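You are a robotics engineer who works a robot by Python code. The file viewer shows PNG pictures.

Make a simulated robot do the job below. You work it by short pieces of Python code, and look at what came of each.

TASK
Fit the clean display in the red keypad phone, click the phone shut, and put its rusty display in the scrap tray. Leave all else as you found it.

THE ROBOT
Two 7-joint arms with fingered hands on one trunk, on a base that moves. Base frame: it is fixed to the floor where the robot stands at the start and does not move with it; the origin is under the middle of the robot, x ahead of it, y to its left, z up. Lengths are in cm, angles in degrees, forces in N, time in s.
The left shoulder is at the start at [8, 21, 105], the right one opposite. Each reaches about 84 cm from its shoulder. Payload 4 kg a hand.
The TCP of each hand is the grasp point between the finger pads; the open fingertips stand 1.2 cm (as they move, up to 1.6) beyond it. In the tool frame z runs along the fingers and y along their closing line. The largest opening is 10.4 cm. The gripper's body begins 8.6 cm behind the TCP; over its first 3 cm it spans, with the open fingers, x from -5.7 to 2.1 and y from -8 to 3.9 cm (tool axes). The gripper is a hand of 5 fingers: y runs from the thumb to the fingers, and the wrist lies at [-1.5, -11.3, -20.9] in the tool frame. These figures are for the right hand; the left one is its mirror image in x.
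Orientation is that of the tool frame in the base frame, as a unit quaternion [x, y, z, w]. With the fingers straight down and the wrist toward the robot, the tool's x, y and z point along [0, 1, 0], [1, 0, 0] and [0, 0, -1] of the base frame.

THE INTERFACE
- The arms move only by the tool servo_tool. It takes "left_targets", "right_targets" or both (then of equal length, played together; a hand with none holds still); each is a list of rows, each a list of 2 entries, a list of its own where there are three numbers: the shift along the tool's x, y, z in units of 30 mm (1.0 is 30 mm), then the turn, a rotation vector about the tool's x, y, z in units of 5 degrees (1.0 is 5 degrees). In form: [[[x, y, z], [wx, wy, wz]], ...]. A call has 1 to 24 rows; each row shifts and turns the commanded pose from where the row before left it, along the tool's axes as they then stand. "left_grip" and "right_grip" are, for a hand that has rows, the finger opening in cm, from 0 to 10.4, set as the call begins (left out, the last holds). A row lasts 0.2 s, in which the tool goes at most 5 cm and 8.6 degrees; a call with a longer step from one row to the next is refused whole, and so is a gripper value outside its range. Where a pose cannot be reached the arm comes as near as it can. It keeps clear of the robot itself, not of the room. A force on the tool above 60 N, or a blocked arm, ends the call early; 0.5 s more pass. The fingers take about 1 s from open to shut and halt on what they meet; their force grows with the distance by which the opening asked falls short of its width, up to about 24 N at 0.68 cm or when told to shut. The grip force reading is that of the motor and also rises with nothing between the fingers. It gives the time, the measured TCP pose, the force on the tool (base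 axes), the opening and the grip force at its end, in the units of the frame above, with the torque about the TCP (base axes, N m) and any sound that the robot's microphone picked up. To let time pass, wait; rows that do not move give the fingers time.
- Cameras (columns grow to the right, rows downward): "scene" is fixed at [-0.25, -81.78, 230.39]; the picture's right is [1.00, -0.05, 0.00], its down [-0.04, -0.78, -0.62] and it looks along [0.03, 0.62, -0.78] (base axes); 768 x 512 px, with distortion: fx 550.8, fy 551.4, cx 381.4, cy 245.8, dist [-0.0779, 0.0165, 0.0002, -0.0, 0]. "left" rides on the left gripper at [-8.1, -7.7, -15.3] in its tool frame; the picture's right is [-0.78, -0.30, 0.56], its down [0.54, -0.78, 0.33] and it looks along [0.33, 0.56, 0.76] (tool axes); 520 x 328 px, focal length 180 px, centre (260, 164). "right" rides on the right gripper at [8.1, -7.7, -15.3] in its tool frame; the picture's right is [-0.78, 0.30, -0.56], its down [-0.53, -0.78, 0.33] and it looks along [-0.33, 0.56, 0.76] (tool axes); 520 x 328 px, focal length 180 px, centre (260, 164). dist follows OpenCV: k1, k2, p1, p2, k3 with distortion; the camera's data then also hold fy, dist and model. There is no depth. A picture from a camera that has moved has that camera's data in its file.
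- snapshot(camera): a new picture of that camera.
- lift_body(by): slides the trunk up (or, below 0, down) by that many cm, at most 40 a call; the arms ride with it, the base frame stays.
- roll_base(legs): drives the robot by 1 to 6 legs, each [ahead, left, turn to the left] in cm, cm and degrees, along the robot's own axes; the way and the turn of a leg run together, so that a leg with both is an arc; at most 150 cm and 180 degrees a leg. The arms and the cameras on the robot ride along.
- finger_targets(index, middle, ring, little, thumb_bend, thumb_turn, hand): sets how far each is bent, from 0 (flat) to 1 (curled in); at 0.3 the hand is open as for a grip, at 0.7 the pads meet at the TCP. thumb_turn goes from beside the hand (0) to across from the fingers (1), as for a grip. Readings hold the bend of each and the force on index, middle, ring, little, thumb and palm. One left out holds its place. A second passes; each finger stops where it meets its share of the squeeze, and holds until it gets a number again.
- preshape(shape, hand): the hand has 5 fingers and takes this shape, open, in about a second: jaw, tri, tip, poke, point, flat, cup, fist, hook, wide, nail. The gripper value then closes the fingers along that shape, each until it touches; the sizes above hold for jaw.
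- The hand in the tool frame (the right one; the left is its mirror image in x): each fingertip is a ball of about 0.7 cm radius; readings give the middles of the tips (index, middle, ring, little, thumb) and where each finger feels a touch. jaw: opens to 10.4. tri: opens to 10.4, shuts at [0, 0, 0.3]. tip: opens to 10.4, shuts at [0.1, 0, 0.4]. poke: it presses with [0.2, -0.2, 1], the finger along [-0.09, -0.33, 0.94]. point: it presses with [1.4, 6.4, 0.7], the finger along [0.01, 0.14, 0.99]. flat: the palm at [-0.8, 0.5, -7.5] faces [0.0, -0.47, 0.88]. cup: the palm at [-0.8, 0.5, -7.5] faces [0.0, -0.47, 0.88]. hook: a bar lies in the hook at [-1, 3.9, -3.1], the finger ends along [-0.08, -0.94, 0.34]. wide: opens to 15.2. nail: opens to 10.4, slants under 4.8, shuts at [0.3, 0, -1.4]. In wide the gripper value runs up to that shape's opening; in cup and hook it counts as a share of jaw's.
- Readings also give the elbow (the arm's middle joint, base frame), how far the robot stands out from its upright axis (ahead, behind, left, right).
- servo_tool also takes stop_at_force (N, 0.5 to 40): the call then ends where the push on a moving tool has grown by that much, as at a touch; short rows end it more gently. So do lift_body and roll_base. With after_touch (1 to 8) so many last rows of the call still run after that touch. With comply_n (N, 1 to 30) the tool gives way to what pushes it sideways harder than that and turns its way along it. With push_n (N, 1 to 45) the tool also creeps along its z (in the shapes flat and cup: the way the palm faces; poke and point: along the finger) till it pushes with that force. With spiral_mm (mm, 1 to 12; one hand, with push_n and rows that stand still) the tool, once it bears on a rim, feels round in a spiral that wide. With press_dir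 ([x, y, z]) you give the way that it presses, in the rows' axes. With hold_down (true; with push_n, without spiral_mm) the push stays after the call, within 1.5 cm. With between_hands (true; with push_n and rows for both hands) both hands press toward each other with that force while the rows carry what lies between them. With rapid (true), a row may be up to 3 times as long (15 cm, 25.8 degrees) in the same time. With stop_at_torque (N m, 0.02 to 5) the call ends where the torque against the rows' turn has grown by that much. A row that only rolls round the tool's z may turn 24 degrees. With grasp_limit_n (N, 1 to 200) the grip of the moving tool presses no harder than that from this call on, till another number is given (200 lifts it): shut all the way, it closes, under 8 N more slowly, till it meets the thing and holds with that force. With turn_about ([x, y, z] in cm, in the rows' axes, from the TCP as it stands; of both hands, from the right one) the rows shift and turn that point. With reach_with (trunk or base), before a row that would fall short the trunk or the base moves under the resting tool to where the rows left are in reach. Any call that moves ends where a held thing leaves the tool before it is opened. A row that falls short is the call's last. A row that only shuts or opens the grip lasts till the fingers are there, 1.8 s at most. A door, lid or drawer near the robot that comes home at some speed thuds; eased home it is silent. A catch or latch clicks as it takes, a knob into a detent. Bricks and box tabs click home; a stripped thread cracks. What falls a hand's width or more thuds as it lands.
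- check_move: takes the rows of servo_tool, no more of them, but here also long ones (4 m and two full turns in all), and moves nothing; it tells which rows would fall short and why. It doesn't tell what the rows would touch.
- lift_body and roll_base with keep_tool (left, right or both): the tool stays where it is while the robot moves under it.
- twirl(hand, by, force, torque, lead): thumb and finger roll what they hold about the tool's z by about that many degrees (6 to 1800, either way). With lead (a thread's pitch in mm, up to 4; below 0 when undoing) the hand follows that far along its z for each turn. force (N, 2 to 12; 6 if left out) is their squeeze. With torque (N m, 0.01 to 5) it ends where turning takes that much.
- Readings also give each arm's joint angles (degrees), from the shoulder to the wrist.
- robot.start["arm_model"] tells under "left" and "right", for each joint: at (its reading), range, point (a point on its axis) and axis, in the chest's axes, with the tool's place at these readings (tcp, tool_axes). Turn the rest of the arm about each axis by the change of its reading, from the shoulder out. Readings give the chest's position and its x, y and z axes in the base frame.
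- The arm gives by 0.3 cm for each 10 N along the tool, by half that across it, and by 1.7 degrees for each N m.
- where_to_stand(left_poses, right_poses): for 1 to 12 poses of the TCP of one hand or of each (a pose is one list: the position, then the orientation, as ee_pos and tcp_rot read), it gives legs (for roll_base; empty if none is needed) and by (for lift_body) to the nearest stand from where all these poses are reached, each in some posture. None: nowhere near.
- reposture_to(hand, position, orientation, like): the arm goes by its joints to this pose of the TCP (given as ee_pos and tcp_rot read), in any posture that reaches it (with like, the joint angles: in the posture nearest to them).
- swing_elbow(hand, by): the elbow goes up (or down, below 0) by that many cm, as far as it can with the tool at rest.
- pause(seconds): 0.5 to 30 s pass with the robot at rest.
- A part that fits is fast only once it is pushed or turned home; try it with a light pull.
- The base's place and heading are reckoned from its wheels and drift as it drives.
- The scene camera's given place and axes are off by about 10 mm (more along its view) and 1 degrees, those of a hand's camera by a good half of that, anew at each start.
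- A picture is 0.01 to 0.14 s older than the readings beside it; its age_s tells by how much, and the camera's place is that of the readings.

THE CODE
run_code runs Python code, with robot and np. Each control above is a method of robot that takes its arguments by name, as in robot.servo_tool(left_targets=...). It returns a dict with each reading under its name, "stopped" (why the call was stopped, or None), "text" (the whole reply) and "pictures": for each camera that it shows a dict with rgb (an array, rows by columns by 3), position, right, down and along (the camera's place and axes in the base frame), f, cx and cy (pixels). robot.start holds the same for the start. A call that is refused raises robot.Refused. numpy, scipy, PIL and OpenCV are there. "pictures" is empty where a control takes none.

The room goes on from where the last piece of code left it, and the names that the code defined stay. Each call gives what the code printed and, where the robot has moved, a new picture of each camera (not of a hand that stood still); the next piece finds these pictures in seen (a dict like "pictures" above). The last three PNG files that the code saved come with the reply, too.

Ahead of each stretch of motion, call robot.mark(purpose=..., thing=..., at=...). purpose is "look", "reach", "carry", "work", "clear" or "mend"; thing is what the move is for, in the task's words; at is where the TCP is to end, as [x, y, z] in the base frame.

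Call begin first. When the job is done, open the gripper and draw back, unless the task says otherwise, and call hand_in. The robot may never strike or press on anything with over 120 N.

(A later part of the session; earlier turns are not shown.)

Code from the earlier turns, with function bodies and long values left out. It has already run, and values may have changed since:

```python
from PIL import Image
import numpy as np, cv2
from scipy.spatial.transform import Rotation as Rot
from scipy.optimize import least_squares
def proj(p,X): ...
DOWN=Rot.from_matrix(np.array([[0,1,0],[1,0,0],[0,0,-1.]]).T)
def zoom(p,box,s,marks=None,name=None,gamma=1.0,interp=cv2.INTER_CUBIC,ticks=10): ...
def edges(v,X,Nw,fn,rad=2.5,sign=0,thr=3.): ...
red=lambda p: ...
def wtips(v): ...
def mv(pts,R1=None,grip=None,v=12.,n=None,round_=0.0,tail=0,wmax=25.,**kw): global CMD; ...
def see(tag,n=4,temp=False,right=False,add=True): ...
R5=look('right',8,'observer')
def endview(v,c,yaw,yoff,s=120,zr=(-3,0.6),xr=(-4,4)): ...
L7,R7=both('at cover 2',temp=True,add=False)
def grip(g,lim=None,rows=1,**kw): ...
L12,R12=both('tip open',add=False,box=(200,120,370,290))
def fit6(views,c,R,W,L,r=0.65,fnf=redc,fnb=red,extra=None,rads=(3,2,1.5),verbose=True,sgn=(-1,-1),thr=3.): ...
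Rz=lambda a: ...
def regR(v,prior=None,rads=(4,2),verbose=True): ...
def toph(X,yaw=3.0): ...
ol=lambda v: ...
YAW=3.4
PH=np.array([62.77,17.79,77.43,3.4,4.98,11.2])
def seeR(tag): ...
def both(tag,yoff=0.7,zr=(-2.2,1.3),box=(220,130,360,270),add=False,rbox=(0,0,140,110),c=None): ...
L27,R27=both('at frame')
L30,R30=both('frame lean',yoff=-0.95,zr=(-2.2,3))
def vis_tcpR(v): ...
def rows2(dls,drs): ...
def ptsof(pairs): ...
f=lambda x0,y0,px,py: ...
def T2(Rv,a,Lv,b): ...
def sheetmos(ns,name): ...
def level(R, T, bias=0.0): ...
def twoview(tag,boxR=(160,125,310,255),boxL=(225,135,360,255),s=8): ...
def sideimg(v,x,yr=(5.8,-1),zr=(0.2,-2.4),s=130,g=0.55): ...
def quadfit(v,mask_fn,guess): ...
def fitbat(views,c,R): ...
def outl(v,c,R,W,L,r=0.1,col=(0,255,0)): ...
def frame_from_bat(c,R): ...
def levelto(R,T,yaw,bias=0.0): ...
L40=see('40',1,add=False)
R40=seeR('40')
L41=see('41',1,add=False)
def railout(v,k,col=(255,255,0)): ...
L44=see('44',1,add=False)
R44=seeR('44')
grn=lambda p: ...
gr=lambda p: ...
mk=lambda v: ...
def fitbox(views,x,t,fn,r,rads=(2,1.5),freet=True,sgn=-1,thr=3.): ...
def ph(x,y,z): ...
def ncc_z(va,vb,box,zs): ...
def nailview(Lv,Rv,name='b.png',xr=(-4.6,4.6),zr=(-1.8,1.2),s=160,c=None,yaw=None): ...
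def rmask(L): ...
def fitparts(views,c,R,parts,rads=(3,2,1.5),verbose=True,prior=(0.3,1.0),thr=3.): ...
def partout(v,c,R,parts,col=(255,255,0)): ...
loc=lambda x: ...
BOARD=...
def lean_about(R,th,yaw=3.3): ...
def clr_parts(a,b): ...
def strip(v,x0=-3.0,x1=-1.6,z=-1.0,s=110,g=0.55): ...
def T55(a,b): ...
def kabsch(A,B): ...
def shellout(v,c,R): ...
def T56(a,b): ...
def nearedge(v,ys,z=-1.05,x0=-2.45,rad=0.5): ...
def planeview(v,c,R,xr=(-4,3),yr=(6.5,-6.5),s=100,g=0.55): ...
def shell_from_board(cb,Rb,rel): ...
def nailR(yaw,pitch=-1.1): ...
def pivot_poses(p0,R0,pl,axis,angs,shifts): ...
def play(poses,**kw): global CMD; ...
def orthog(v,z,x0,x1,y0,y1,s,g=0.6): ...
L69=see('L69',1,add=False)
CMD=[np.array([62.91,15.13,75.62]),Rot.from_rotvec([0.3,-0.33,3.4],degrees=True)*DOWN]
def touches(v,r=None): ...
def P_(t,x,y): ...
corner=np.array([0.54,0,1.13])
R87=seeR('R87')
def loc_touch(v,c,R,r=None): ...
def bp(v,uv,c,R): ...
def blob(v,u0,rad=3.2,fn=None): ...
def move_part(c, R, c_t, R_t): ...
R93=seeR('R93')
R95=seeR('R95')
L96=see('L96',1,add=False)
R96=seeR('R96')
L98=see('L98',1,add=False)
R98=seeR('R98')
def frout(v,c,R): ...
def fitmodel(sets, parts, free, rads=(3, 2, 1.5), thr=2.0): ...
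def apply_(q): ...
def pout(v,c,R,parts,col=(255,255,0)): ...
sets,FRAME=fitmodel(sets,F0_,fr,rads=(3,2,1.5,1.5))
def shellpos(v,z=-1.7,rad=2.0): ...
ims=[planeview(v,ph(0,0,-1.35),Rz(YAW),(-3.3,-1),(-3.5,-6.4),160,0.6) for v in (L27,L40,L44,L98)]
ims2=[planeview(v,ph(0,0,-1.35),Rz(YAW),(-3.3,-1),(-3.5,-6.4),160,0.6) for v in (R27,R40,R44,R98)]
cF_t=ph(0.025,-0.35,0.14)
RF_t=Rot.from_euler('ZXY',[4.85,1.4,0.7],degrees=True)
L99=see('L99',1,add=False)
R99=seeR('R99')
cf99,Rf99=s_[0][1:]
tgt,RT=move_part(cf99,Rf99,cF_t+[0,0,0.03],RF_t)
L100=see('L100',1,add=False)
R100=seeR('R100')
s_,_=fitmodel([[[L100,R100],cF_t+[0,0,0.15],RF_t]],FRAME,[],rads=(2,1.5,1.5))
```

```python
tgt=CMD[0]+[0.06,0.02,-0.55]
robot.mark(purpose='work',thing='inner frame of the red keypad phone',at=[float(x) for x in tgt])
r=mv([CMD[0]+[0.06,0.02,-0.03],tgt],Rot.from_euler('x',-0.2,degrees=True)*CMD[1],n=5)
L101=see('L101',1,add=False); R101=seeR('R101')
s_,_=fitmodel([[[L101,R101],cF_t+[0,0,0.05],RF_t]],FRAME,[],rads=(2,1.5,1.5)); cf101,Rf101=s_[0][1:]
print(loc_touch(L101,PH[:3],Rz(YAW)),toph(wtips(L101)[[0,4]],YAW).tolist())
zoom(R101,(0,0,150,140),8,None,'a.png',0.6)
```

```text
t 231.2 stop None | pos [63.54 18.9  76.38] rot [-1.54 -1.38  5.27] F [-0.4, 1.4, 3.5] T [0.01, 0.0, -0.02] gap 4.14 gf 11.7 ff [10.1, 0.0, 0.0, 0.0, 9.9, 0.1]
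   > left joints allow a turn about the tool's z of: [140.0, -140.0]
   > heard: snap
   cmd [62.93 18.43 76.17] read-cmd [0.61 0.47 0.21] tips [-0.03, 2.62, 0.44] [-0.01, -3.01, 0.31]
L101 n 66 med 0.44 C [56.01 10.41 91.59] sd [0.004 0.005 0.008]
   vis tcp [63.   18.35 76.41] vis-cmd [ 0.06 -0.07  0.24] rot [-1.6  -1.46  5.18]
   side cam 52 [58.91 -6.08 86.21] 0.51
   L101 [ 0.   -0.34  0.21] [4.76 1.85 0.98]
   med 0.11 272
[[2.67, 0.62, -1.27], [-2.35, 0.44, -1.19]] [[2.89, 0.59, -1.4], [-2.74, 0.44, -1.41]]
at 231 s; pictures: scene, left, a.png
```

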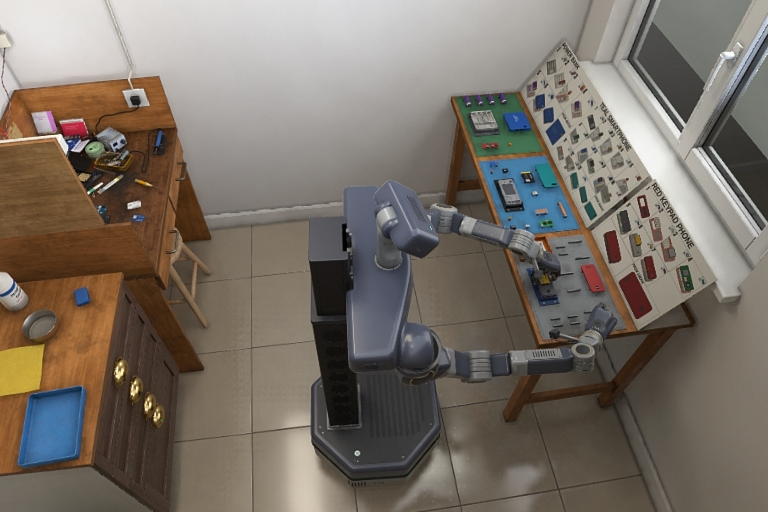

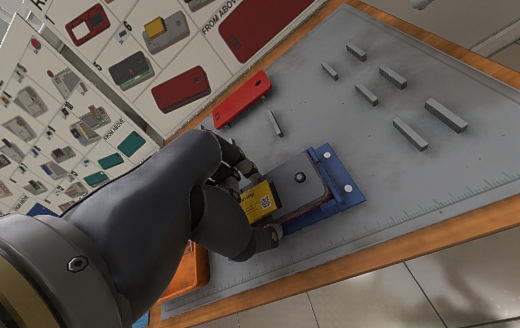

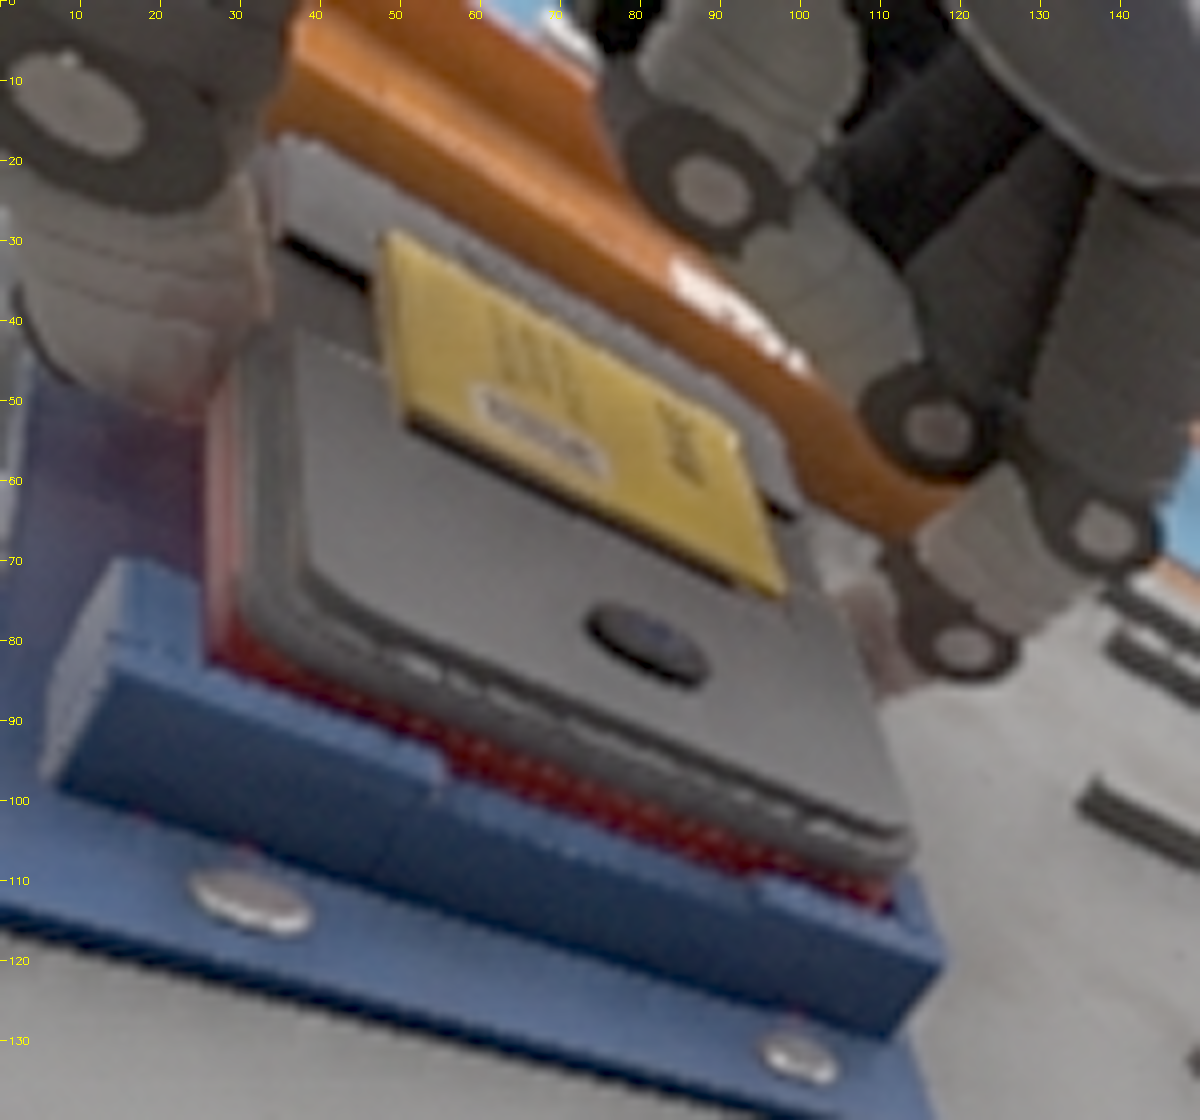

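```python
Image.fromarray(np.vstack([endview(v,PH[:3],YAW,-5.65,150,(-1.9,0.1),(-3.5,3.5)) for v in (R27,R40,R100,R101)])).save('a.png')
def sideview(v,x=-2.5,yr=(1.5,-6.2),zr=(-2.2,0.3),s=150):
    ys=np.arange(yr[0],yr[1],-1/s); zs=np.arange(zr[1],zr[0],-1/s); Y,Z=np.meshgrid(ys,zs)
    uv=proj(v,ph(np.full(Y.size,x),Y.ravel(),Z.ravel())).reshape(Y.shape+(2,)).astype(np.float32)-0.5
    im=cv2.remap(v['rgb'],uv[...,0],uv[...,1],cv2.INTER_CUBIC); im=(255*(im/255.)**0.55).astype(np.uint8).copy()
    for z in np.arange(np.ceil(zr[0]*2)/2,zr[1],0.5):
        r_=int((zr[1]-z)*s); cv2.putText(im,'%.1f'%z,(2,r_+4),0,0.4,(255,255,0),1)
        for y in np.arange(np.ceil(yr[1]),yr[0],1): cv2.drawMarker(im,(int((yr[0]-y)*s),r_),(255,255,0),cv2.MARKER_CROSS,5,1)
    return im
Image.fromarray(np.vstack([sideview(v) for v in (L27,L40,L100,L101)])).save('b.png')
```

```text
at 231 s; pictures: a.png, b.png
```

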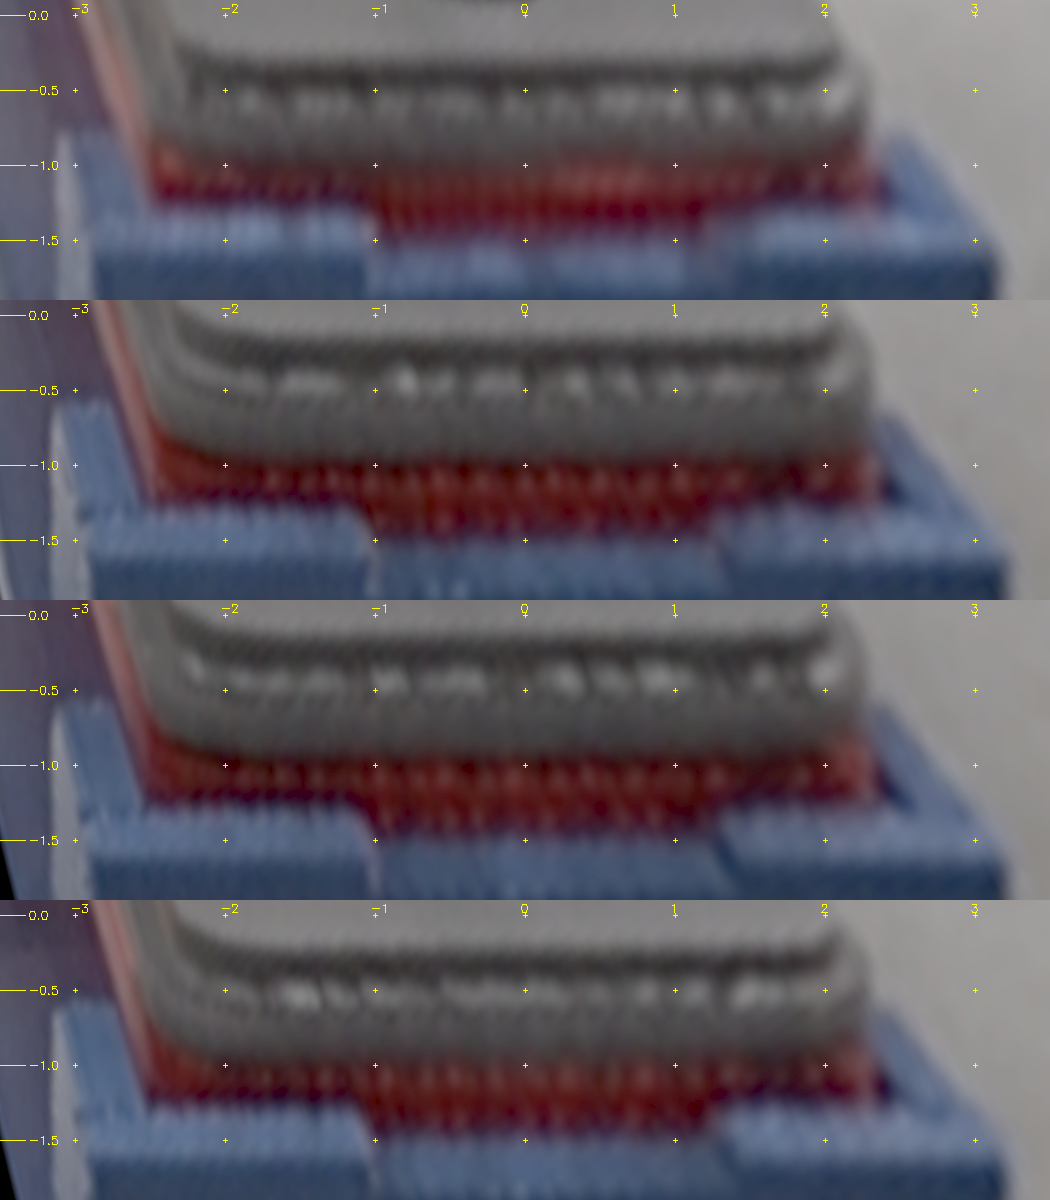

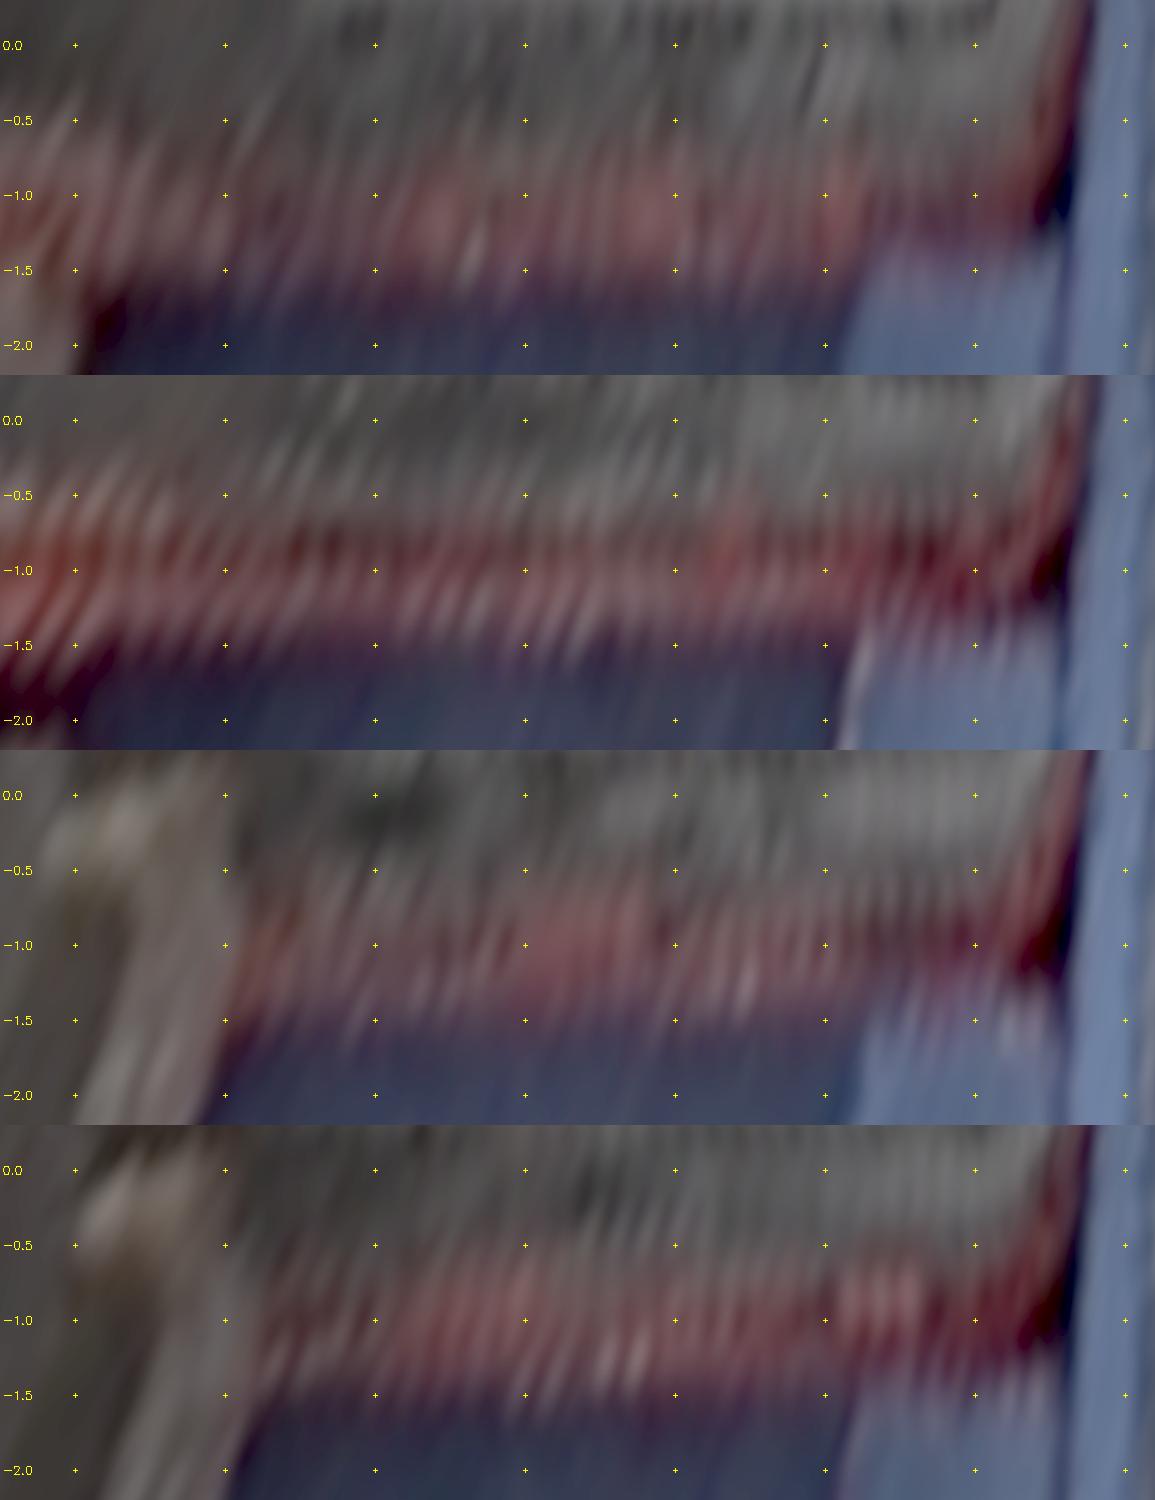

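```python
robot.mark(purpose='work',thing='inner frame of the red keypad phone',at=[float(x) for x in CMD[0]+[0,0,1.15]])
r=mv([CMD[0]+[0,0,0.2]],grip=5.4,n=2,tail=1)
r=mv([CMD[0]+[0,0,0.8]],n=3)
r=mv([CMD[0]],grip=3.7,n=2,tail=2,grasp_limit_n=9)
L102=see('L102',1,add=False); print(loc_touch(L102,PH[:3],Rz(YAW)),toph(wtips(L102)[[0,4]],YAW).tolist())
r=mv([CMD[0]+[0,0,0.25]],n=3)
L103=see('L103',1,add=False); R103=seeR('R103')
s_,_=fitmodel([[[L103,R103],cF_t+[0,0,0.25],RF_t]],FRAME,[],rads=(2,1.5,1.5))
Image.fromarray(np.vstack([endview(v,PH[:3],YAW,-5.65,150,(-1.9,0.1),(-3.5,3.5)) for v in (R101,R103)])).save('a.png')
```

```text
t 232.3 stop None | pos [63.43 18.96 76.58] rot [-1.54 -1.38  5.19] F [-1.4, -0.3, 0.1] T [0.0, -0.01, 0.01] gap 5.36 gf 0.0 ff [0.0, 0.0, 0.0, 0.0, 0.0, 0.0]
   > left joints allow a turn about the tool's z of: [140.0, -140.0]
   cmd [62.93 18.43 76.37] read-cmd [0.5  0.53 0.21] tips [0.04, 3.39, 0.39] [-0.12, -3.59, 0.35]
t 233.3 stop None | pos [63.54 18.87 77.29] rot [-1.62 -1.46  5.19] F [-0.3, 0.0, 1.4] T [-0.01, 0.0, -0.01] gap 5.45 gf 0.0 ff [0.0, 0.0, 0.1, 0.0, 0.1, 0.0]
   > left joints allow a turn about the tool's z of: [140.0, -140.0]
   cmd [62.93 18.43 77.17] read-cmd [0.61 0.44 0.12] tips [0.04, 3.39, 0.39] [-0.12, -3.59, 0.35]
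t 235.0 stop None | pos [63.59 18.99 77.55] rot [-1.46 -1.62  5.19] F [-0.5, 0.8, 4.4] T [-0.01, 0.0, 0.0] gap 4.33 gf 4.9 ff [4.3, 0.1, 0.0, 0.0, 4.9, 0.1]
   > left joints allow a turn about the tool's z of: [140.0, -140.0]
   cmd [62.93 18.43 77.17] read-cmd [0.66 0.56 0.38] tips [0.05, 2.61, 0.32] [0.06, -3.19, 0.28]
L102 n 70 med 0.34 C [56.01 10.44 92.68] sd [0.004 0.005 0.008]
   vis tcp [63.02 18.39 77.51] vis-cmd [ 0.09 -0.03  0.34] rot [-1.59 -1.57  5.21]
[[2.74, 0.67, -0.63], [-2.28, 0.52, -0.54]] [[2.9, 0.71, -0.18], [-2.9, 0.54, -0.29]]
t 236.1 stop None | pos [63.58 18.96 77.74] rot [-1.62 -1.62  5.19] F [-1.2, 1.0, 5.0] T [0.01, -0.02, 0.0] gap 3.78 gf 5.2 ff [3.8, 0.1, 0.1, 0.0, 3.9, 0.1]
   > left joints allow a turn about the tool's z of: [140.0, -140.0]
   cmd [62.93 18.43 77.42] read-cmd [0.65 0.53 0.32] tips [0.0, 2.29, 0.36] [-0.04, -2.91, 0.37]
L103 n 73 med 0.43 C [55.98 10.46 92.87] sd [0.004 0.005 0.008]
   vis tcp [63.01 18.4  77.7 ] vis-cmd [ 0.08 -0.03  0.28] rot [-1.62 -1.61  5.17]
   side cam 52 [58.85 -6.09 86.27] 0.48
   L103 [ 0.04 -0.34  0.2 ] [4.58 1.77 1.09]
   med 0.08 286
at 236 s; pictures: scene, left, a.png
```

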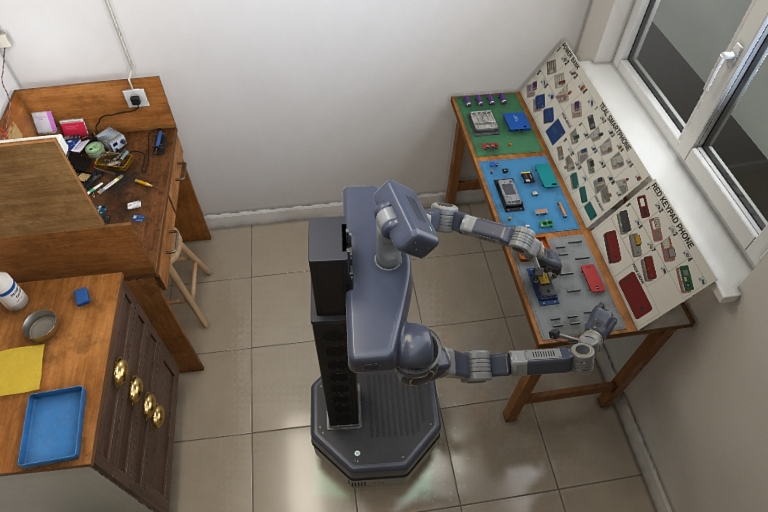

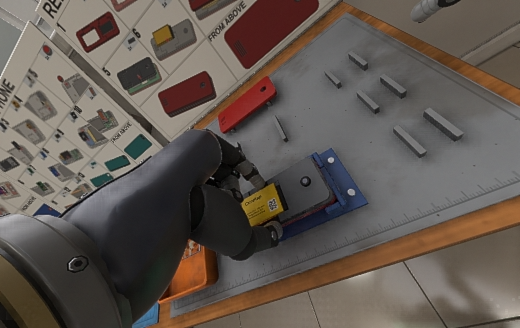

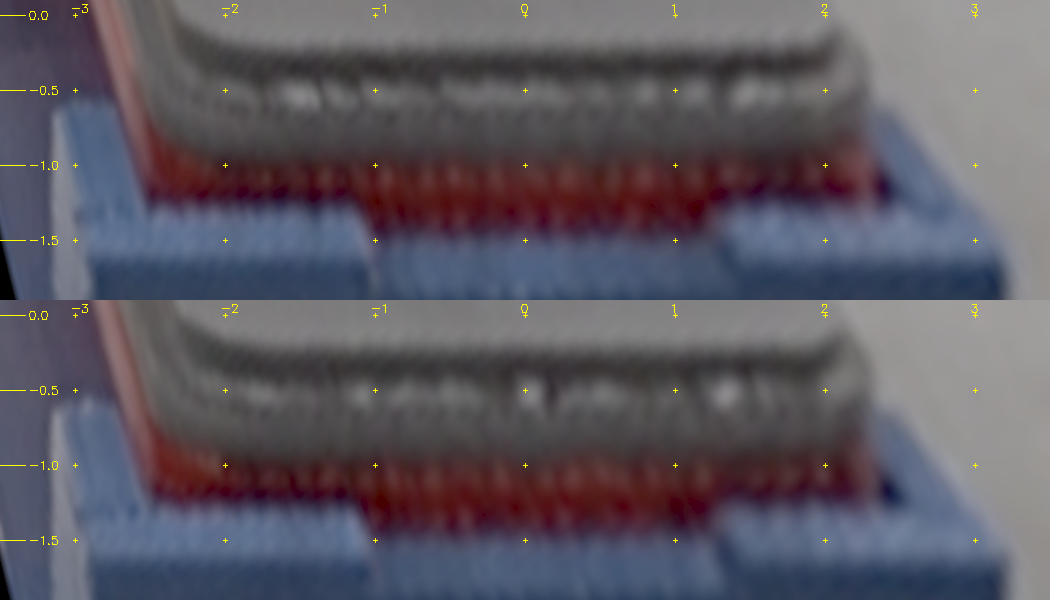

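```python
tgt=np.array([62.88,18.43,76.80])
robot.mark(purpose='mend',thing='inner frame of the red keypad phone',at=[float(x) for x in tgt])
r=mv([CMD[0]+[-0.03,0,-0.03],tgt],grip=5.4,n=4)
r=mv([CMD[0]],grip=3.7,n=2,tail=2,grasp_limit_n=10)
L104=see('L104',1,add=False); print(loc_touch(L104,PH[:3],Rz(YAW)),toph(wtips(L104)[[0,4]],YAW).tolist())
zb=toph(wtips(L104)[[0,4]],YAW)[:,2].mean()
if -0.98<zb<-0.6:
    robot.mark(purpose='work',thing='inner frame of the red keypad phone',at=[float(x) for x in tgt+[0,0,0.3]])
    r=mv([CMD[0]+[0,0,0.3]],n=3)
    L105=see('L105',1,add=False); R105=seeR('R105')
    s_,_=fitmodel([[[L105,R105],cF_t+[0,0,0.25],RF_t]],FRAME,[],rads=(2,1.5,1.5)); print(loc_touch(L105,PH[:3],Rz(YAW)))
    Image.fromarray(np.vstack([endview(v,PH[:3],YAW,-5.65,150,(-1.9,0.1),(-3.5,3.5)) for v in (R101,R105)])).save('a.png')
```

```text
t 238.6 stop None | pos [63.49 18.81 76.76] rot [-1.38 -1.38  5.19] F [0.9, -1.3, 0.7] T [0.0, -0.01, 0.0] gap 5.54 gf 0.1 ff [0.0, 0.1, 0.0, 0.0, 0.1, 0.0]
   > left joints allow a turn about the tool's z of: [140.0, -140.0]
   cmd [62.88 18.43 76.8 ] read-cmd [ 0.61  0.38 -0.04] tips [0.02, 3.36, 0.44] [0.02, -3.53, 0.29]
t 240.5 stop None | pos [63.48 18.85 76.79] rot [-1.38 -1.38  5.19] F [0.0, 0.2, 0.3] T [0.02, 0.01, -0.02] gap 4.38 gf 10.4 ff [9.5, 0.0, 0.0, 0.0, 9.3, 0.0]
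   > left joints allow a turn about the tool's z of: [140.0, -140.0]
   cmd [62.88 18.43 76.8 ] read-cmd [ 0.6   0.42 -0.01] tips [-0.04, 2.8, 0.42] [-0.04, -3.11, 0.35]
L104 n 69 med 0.47 C [56.03 10.44 92.  ] sd [0.004 0.005 0.008]
   vis tcp [62.99 18.4  76.81] vis-cmd [ 0.11 -0.03  0.01] rot [-1.56 -1.39  5.21]
[[2.68, 0.69, -0.98], [-2.34, 0.44, -1.1]] [[3.07, 0.63, -0.98], [-2.84, 0.45, -1.04]]
at 240 s; pictures: scene, left
```

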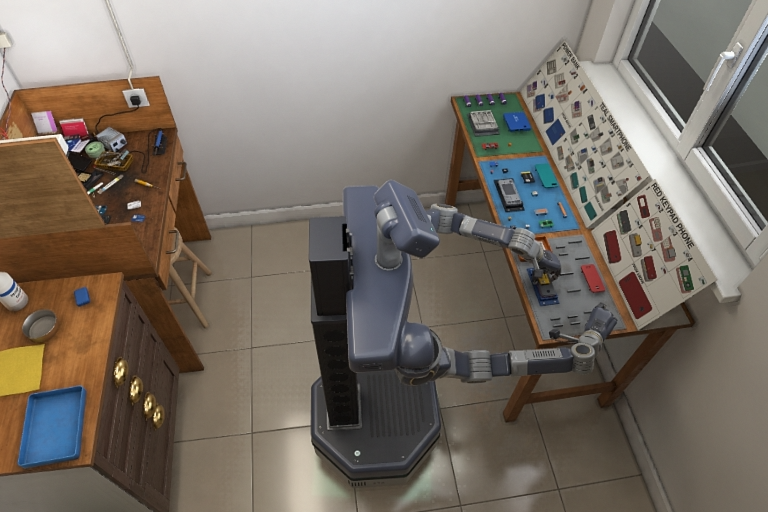

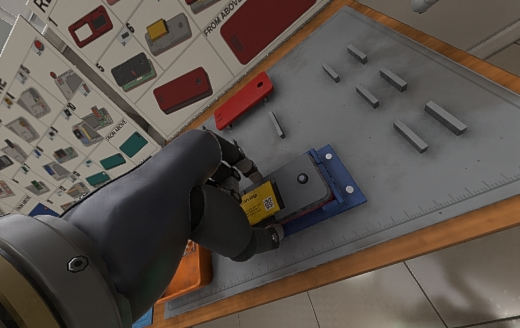

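```python
Image.fromarray(np.vstack([endview(v,PH[:3],YAW,-5.6,170,(-1.9,0.8),(-3.5,3.5)) for v in (R5,R7,R12)])).save('a.png')
cC=np.array([80.8,18.77,75.75]); RC=Rz(3.5)
zoom(L96,(320,50,520,190),6,outl(L96,cC,RC,4.98,11.2,0.65),'b.png',0.7)
for k in (20,21,22,23,24,25,26):
    v=globals()['L%d'%k]; print(k,v['tag'],v['tcp'],v['gap'],v['tips'][[0,4]].tolist(),(v['R']*DOWN.inv()).as_rotvec(degrees=True).round(1))
```

```text
20 pull 2 [63.23 19.18 77.95] 4.12 [[-0.04, 2.88, 0.42], [-0.1, -2.92, 0.29]] [-32.8  -0.6   1.9]
21 pull 3 [63.37 19.3  78.28] 3.97 [[-0.11, 2.94, 0.33], [0.0, -2.81, 0.39]] [-32.8  -0.4   1.9]
22 pull 4 [63.32 19.18 79.05] 3.94 [[-0.25, 2.96, 0.41], [0.08, -3.01, 0.35]] [-32.5  -0.3   1.7]
23 right off [63.3  19.17 78.67] 4.33 [[0.01, 2.92, 0.42], [-0.16, -3.06, 0.27]] [-32.9  -0.4   1.8]
24 cover over B [81.38 20.11 76.81] 4.35 [[-0.04, 2.77, 0.39], [-0.16, -3.06, 0.27]] [-37.5  -0.2   2.1]
25 cover down [81.31 20.5  75.63] 4.36 [[-0.04, 2.77, 0.39], [-0.16, -3.06, 0.27]] [-37.5  -0.4   2.2]
26 over battery [63.26 19.41 80.78] 5.99 [[-0.03, 3.68, 0.34], [-0.03, -3.65, 0.36]] [ 0.1 -0.1  3.2]
at 240 s; pictures: a.png, b.png
```

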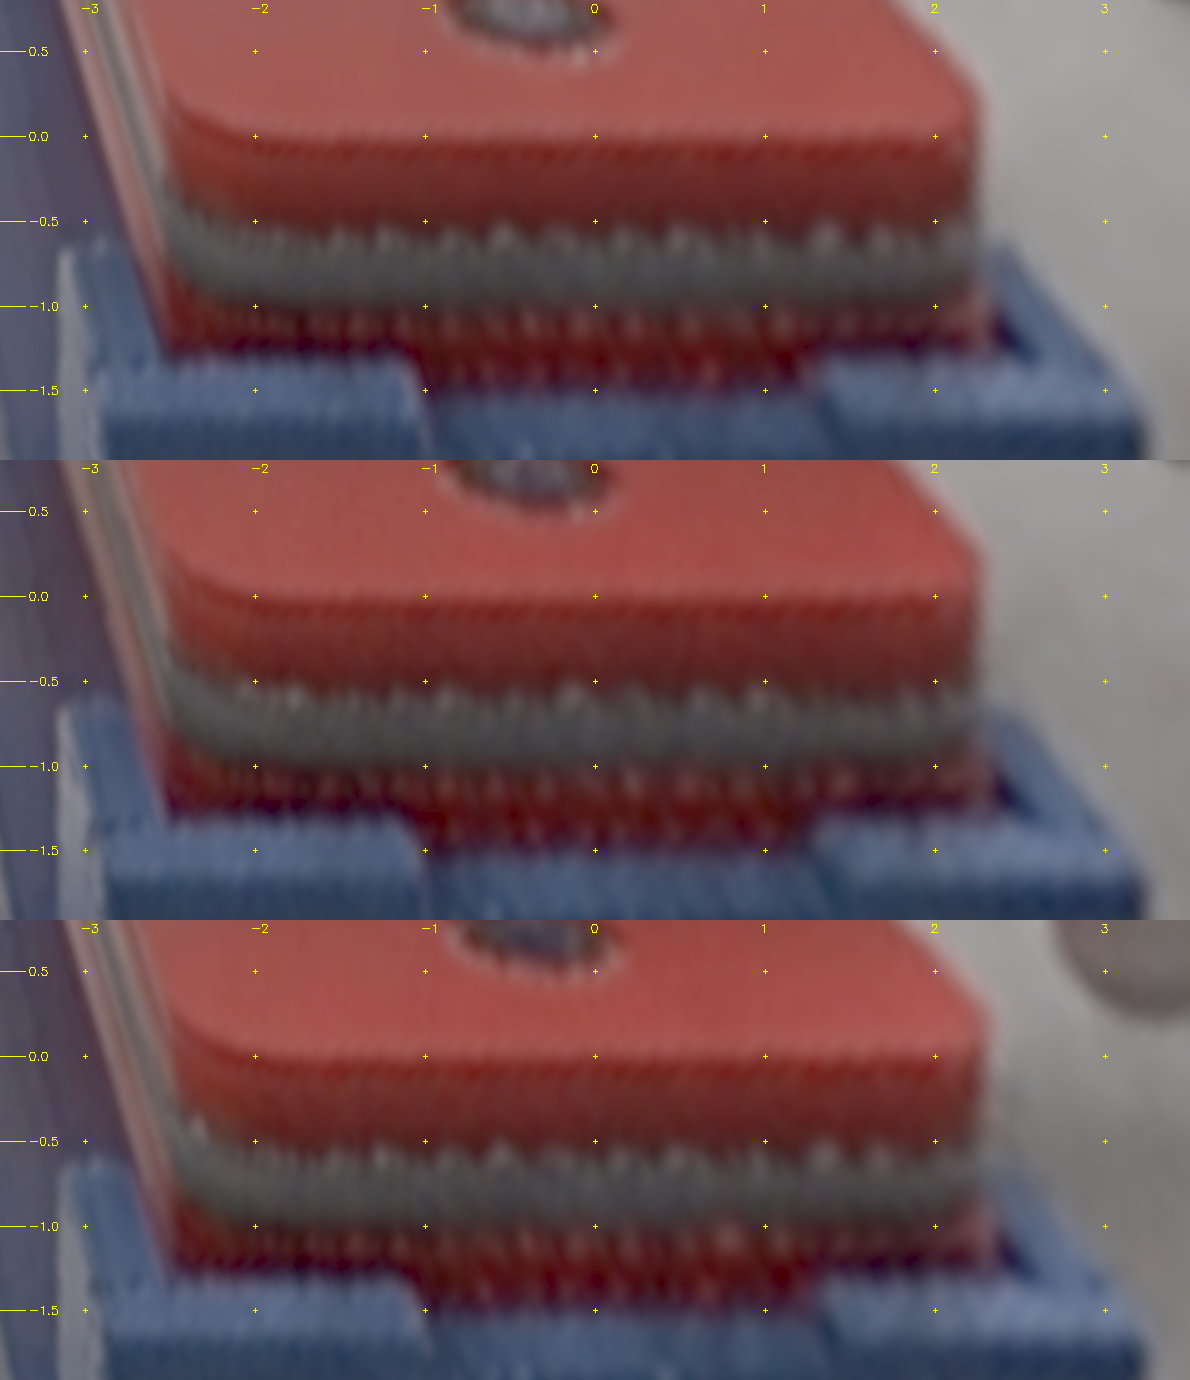

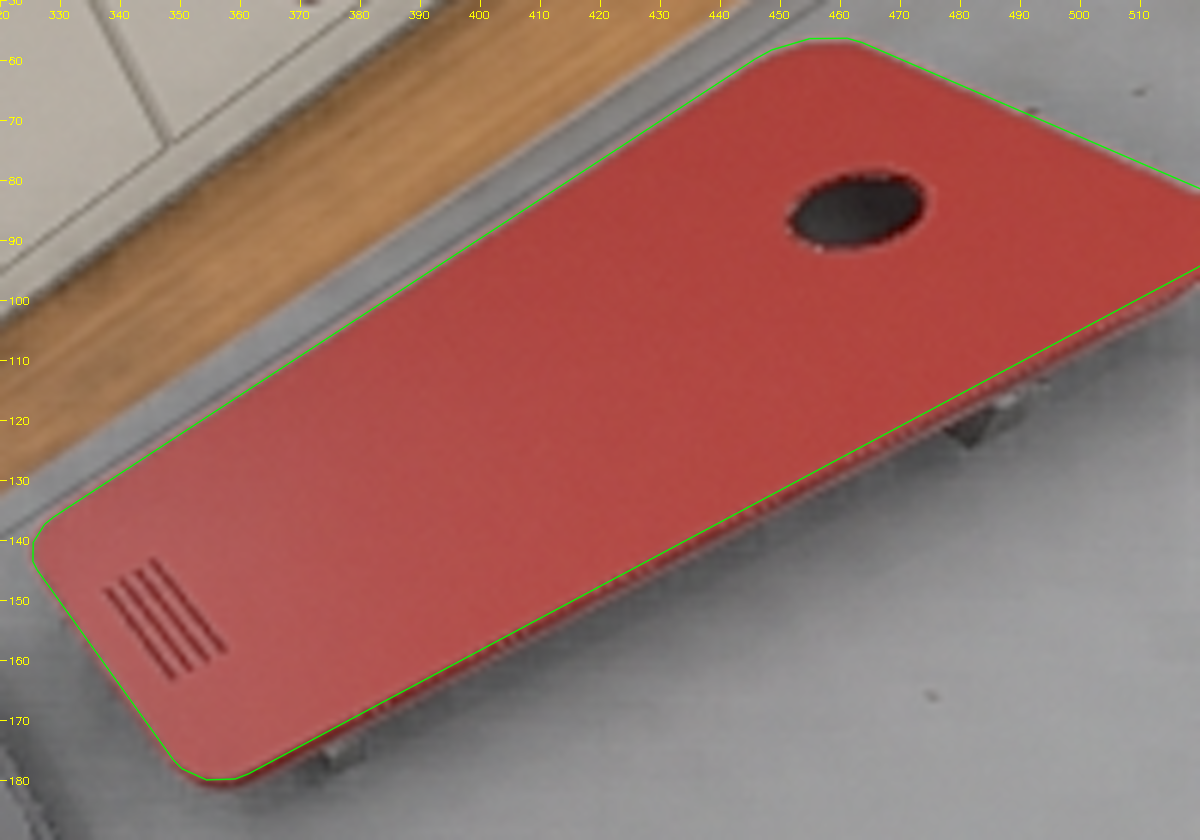

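```python
robot.mark(purpose='clear',thing='inner frame of the red keypad phone',at=[float(x) for x in CMD[0]+[0,0,2.0]])
r=grip(5.4)
r=mv([CMD[0]+[0,0,2.0]],n=3)
RT=Rz(3.5)*Rot.from_euler('x',-20,degrees=True)*Rot.from_euler('y',-0.9,degrees=True)*DOWN
cC=np.array([80.75,18.82,75.75])
pG=cC+RC.apply([0,0.1,-0.24])-RT.apply(corner); print(pG.round(2))
hov=pG+[-0.1,0.12,0.8]
robot.mark(purpose='reach',thing='back cover of the red keypad phone',at=[float(x) for x in pG])
r=mv([CMD[0]+[1.5,0,1.2],hov+[-1.5,0,2.0],hov],RT,grip=3.75,n=12,round_=2.0)
L106=see('L106',1,add=False); R106=seeR('R106')
cc106,Rc106=fit6([L106,R106],cC,RC,4.98,11.2)
print(RC.inv().apply(wtips(L106)[[0,4]]-cc106).round(2))
zoom(L106,(205,135,355,265),8,outl(L106,cc106,Rc106,4.98,11.2,0.65),'b.png',0.6)
zoom(R106,(0,0,240,175),5,outl(R106,cc106,Rc106,4.98,11.2,0.65),'a.png',0.6)
```

```text
t 241.8 stop None | pos [63.48 18.85 76.8 ] rot [-1.38 -1.38  5.19] F [0.5, -0.4, 0.4] T [0.0, 0.0, -0.03] gap 5.34 gf 0.1 ff [0.0, 0.1, 0.0, 0.0, 0.0, 0.0]
   > left joints allow a turn about the tool's z of: [140.0, -140.0]
   tips [0.03, 3.25, 0.4] [0.0, -3.45, 0.34]
t 242.9 stop None | pos [63.49 18.91 78.87] rot [-1.38 -1.54  5.19] F [-0.5, 0.7, -0.6] T [0.06, -0.02, -0.04] gap 5.34 gf 0.0 ff [0.0, 0.1, 0.0, 0.1, 0.1, 0.0]
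   > left joints allow a turn about the tool's z of: [140.0, -140.0]
   cmd [62.88 18.43 78.8 ] read-cmd [0.61 0.48 0.07] tips [0.03, 3.25, 0.4] [0.0, -3.45, 0.34]
[80.73 18.8  76.76]
t 245.6 stop None | pos [81.23 19.59 77.63] rot [-19.54  -1.3    3.66] F [0.8, 0.1, -0.2] T [0.01, -0.04, 0.0] gap 3.76 gf 0.0 ff [0.0, 0.1, 0.1, 0.0, 0.0, 0.1]
   > left joints allow a turn about the tool's z of: [30.0, -50.0]
   cmd [80.63 18.92 77.56] read-cmd [0.6  0.67 0.07] tips [0.04, 2.58, 0.41] [-0.02, -2.75, 0.31]
L106 n 37 med 0.29 C [73.41 16.14 94.4 ] sd [0.013 0.014 0.017]
   vis tcp [80.69 18.78 77.59] vis-cmd [ 0.06 -0.14  0.03] rot [-19.64  -1.06   3.56]
   side cam 46 [58.9  -6.09 86.22] 0.58
   fit [80.77 18.8  75.78] [ 3.37  0.2  -0.53] med 0.15 83
[[ 2.5  -0.1   1.43]
 [-2.83 -0.14  1.5 ]]
at 246 s; pictures: scene, left, b.png, a.png
```

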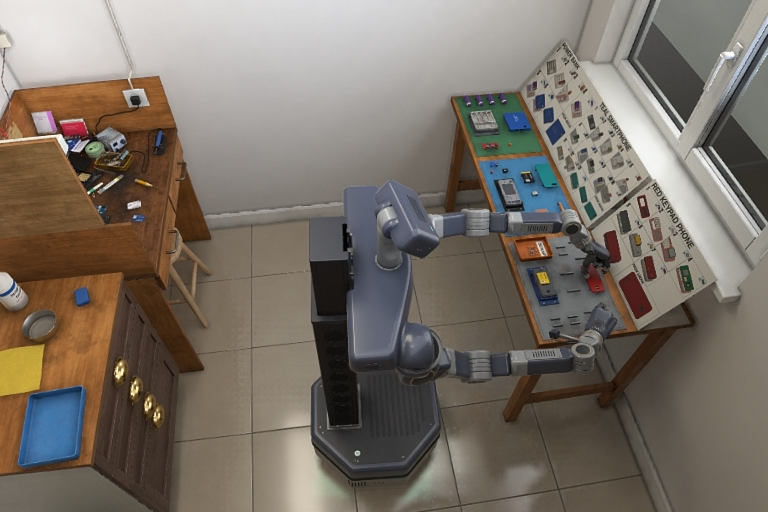

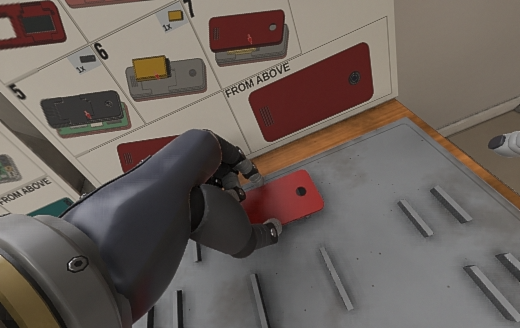

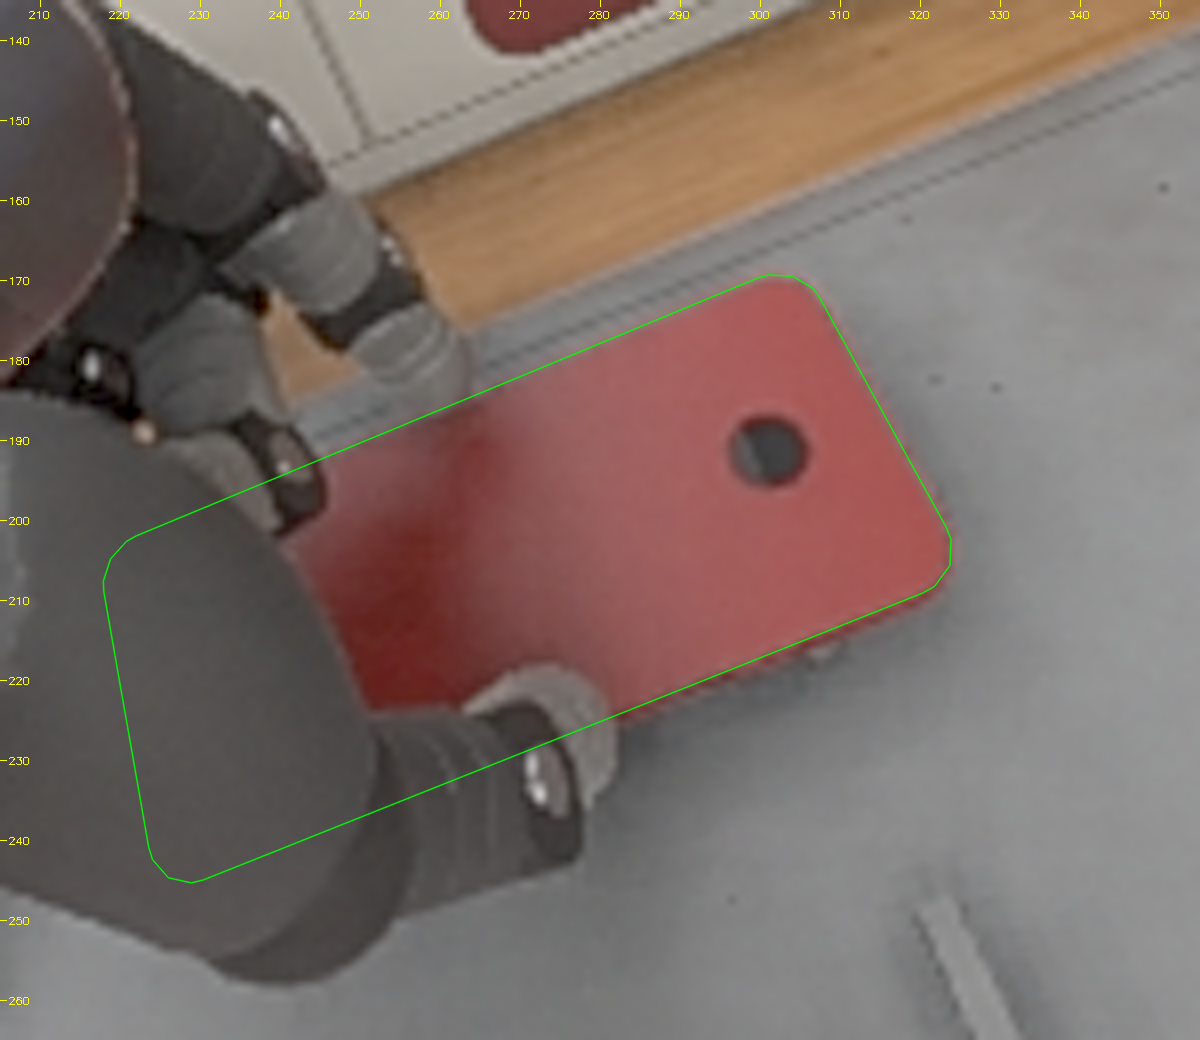

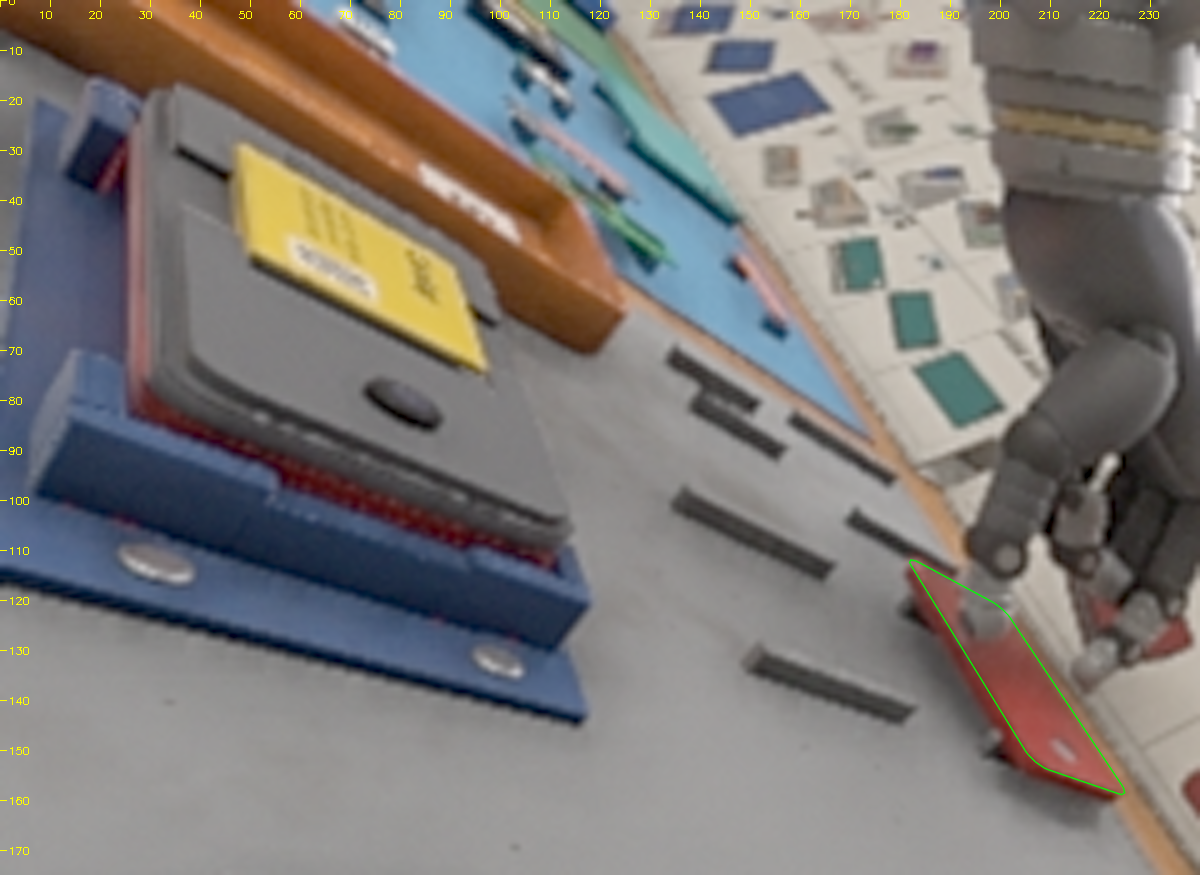

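```python
tgt=CMD[0]+RC.apply([0.26,0.0,-0.86])
robot.mark(purpose='reach',thing='back cover of the red keypad phone',at=[float(x) for x in tgt])
r=mv([CMD[0]+RC.apply([0.26,0,-0.3]),tgt],n=5,round_=0.2)
L107=see('L107',1,add=False); print(RC.inv().apply(wtips(L107)[[0,4]]-cc106).round(2),loc_touch(L107,cc106,RC))
w=RC.inv().apply(wtips(L107)[[0,4]]-cc106)
if w[:,2].max()<0.85 and r['left_wrist_force'][2]<5:
    r=mv([CMD[0]],grip=2.2,n=2,tail=4,grasp_limit_n=8)
    L108=see('L108',1,add=False); R108=seeR('R108')
    cc108,Rc108=fit6([L108,R108],cc106,Rc106,4.98,11.2)
    print(RC.inv().apply(wtips(L108)[[0,4]]-cc108).round(2),loc_touch(L108,cc108,RC))
    zoom(L108,(205,135,355,265),8,outl(L108,cc108,Rc108,4.98,11.2,0.65),'b.png',0.6)
```

```text
t 247.0 stop None | pos [81.51 19.55 76.69] rot [-19.54  -1.3    3.66] F [0.3, -0.6, 1.6] T [-0.01, 0.07, 0.03] gap 3.75 gf 0.0 ff [0.0, 0.0, 0.0, 0.0, 1.7, 0.0]
   > left joints allow a turn about the tool's z of: [20.0, -50.0]
   cmd [80.89 18.93 76.7 ] read-cmd [ 0.62  0.62 -0.01] tips [0.04, 2.58, 0.41] [0.01, -2.6, 0.33]
L107 n 35 med 0.44 C [73.7  16.13 93.61] sd [0.012 0.012 0.015]
   vis tcp [81.01 18.77 76.81] vis-cmd [ 0.12 -0.16  0.12] rot [-19.67  -1.16   3.56]
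[[ 2.82 -0.13  0.66]
 [-2.36 -0.15  0.69]] [None, [-2.39, -0.23, -0.05]]
t 249.2 stop None | pos [81.51 19.52 76.69] rot [-19.54  -1.3    3.66] F [-0.7, -0.3, 3.1] T [-0.01, 0.01, -0.01] gap 3.12 gf 7.8 ff [7.7, 0.1, 0.0, 0.0, 8.2, 0.0]
   > left joints allow a turn about the tool's z of: [20.0, -50.0]
   cmd [80.89 18.93 76.7 ] read-cmd [ 0.62  0.59 -0.01] tips [-0.1, 2.27, 0.49] [0.01, -2.44, 0.37]
L108 n 36 med 0.38 C [73.68 16.11 93.61] sd [0.013 0.013 0.015]
   vis tcp [81.   18.75 76.82] vis-cmd [ 0.11 -0.18  0.12] rot [-19.66  -1.19   3.53]
   side cam 45 [58.89 -6.1  86.22] 0.58
   fit [80.78 18.79 75.78] [ 3.37  0.25 -0.57] med 0.12 84
[[ 2.49 -0.31  0.63]
 [-2.22 -0.18  0.66]] [[2.66, 0.07, -0.15], [-2.44, 0.03, -0.22]]
at 249 s; pictures: scene, left, b.png
```

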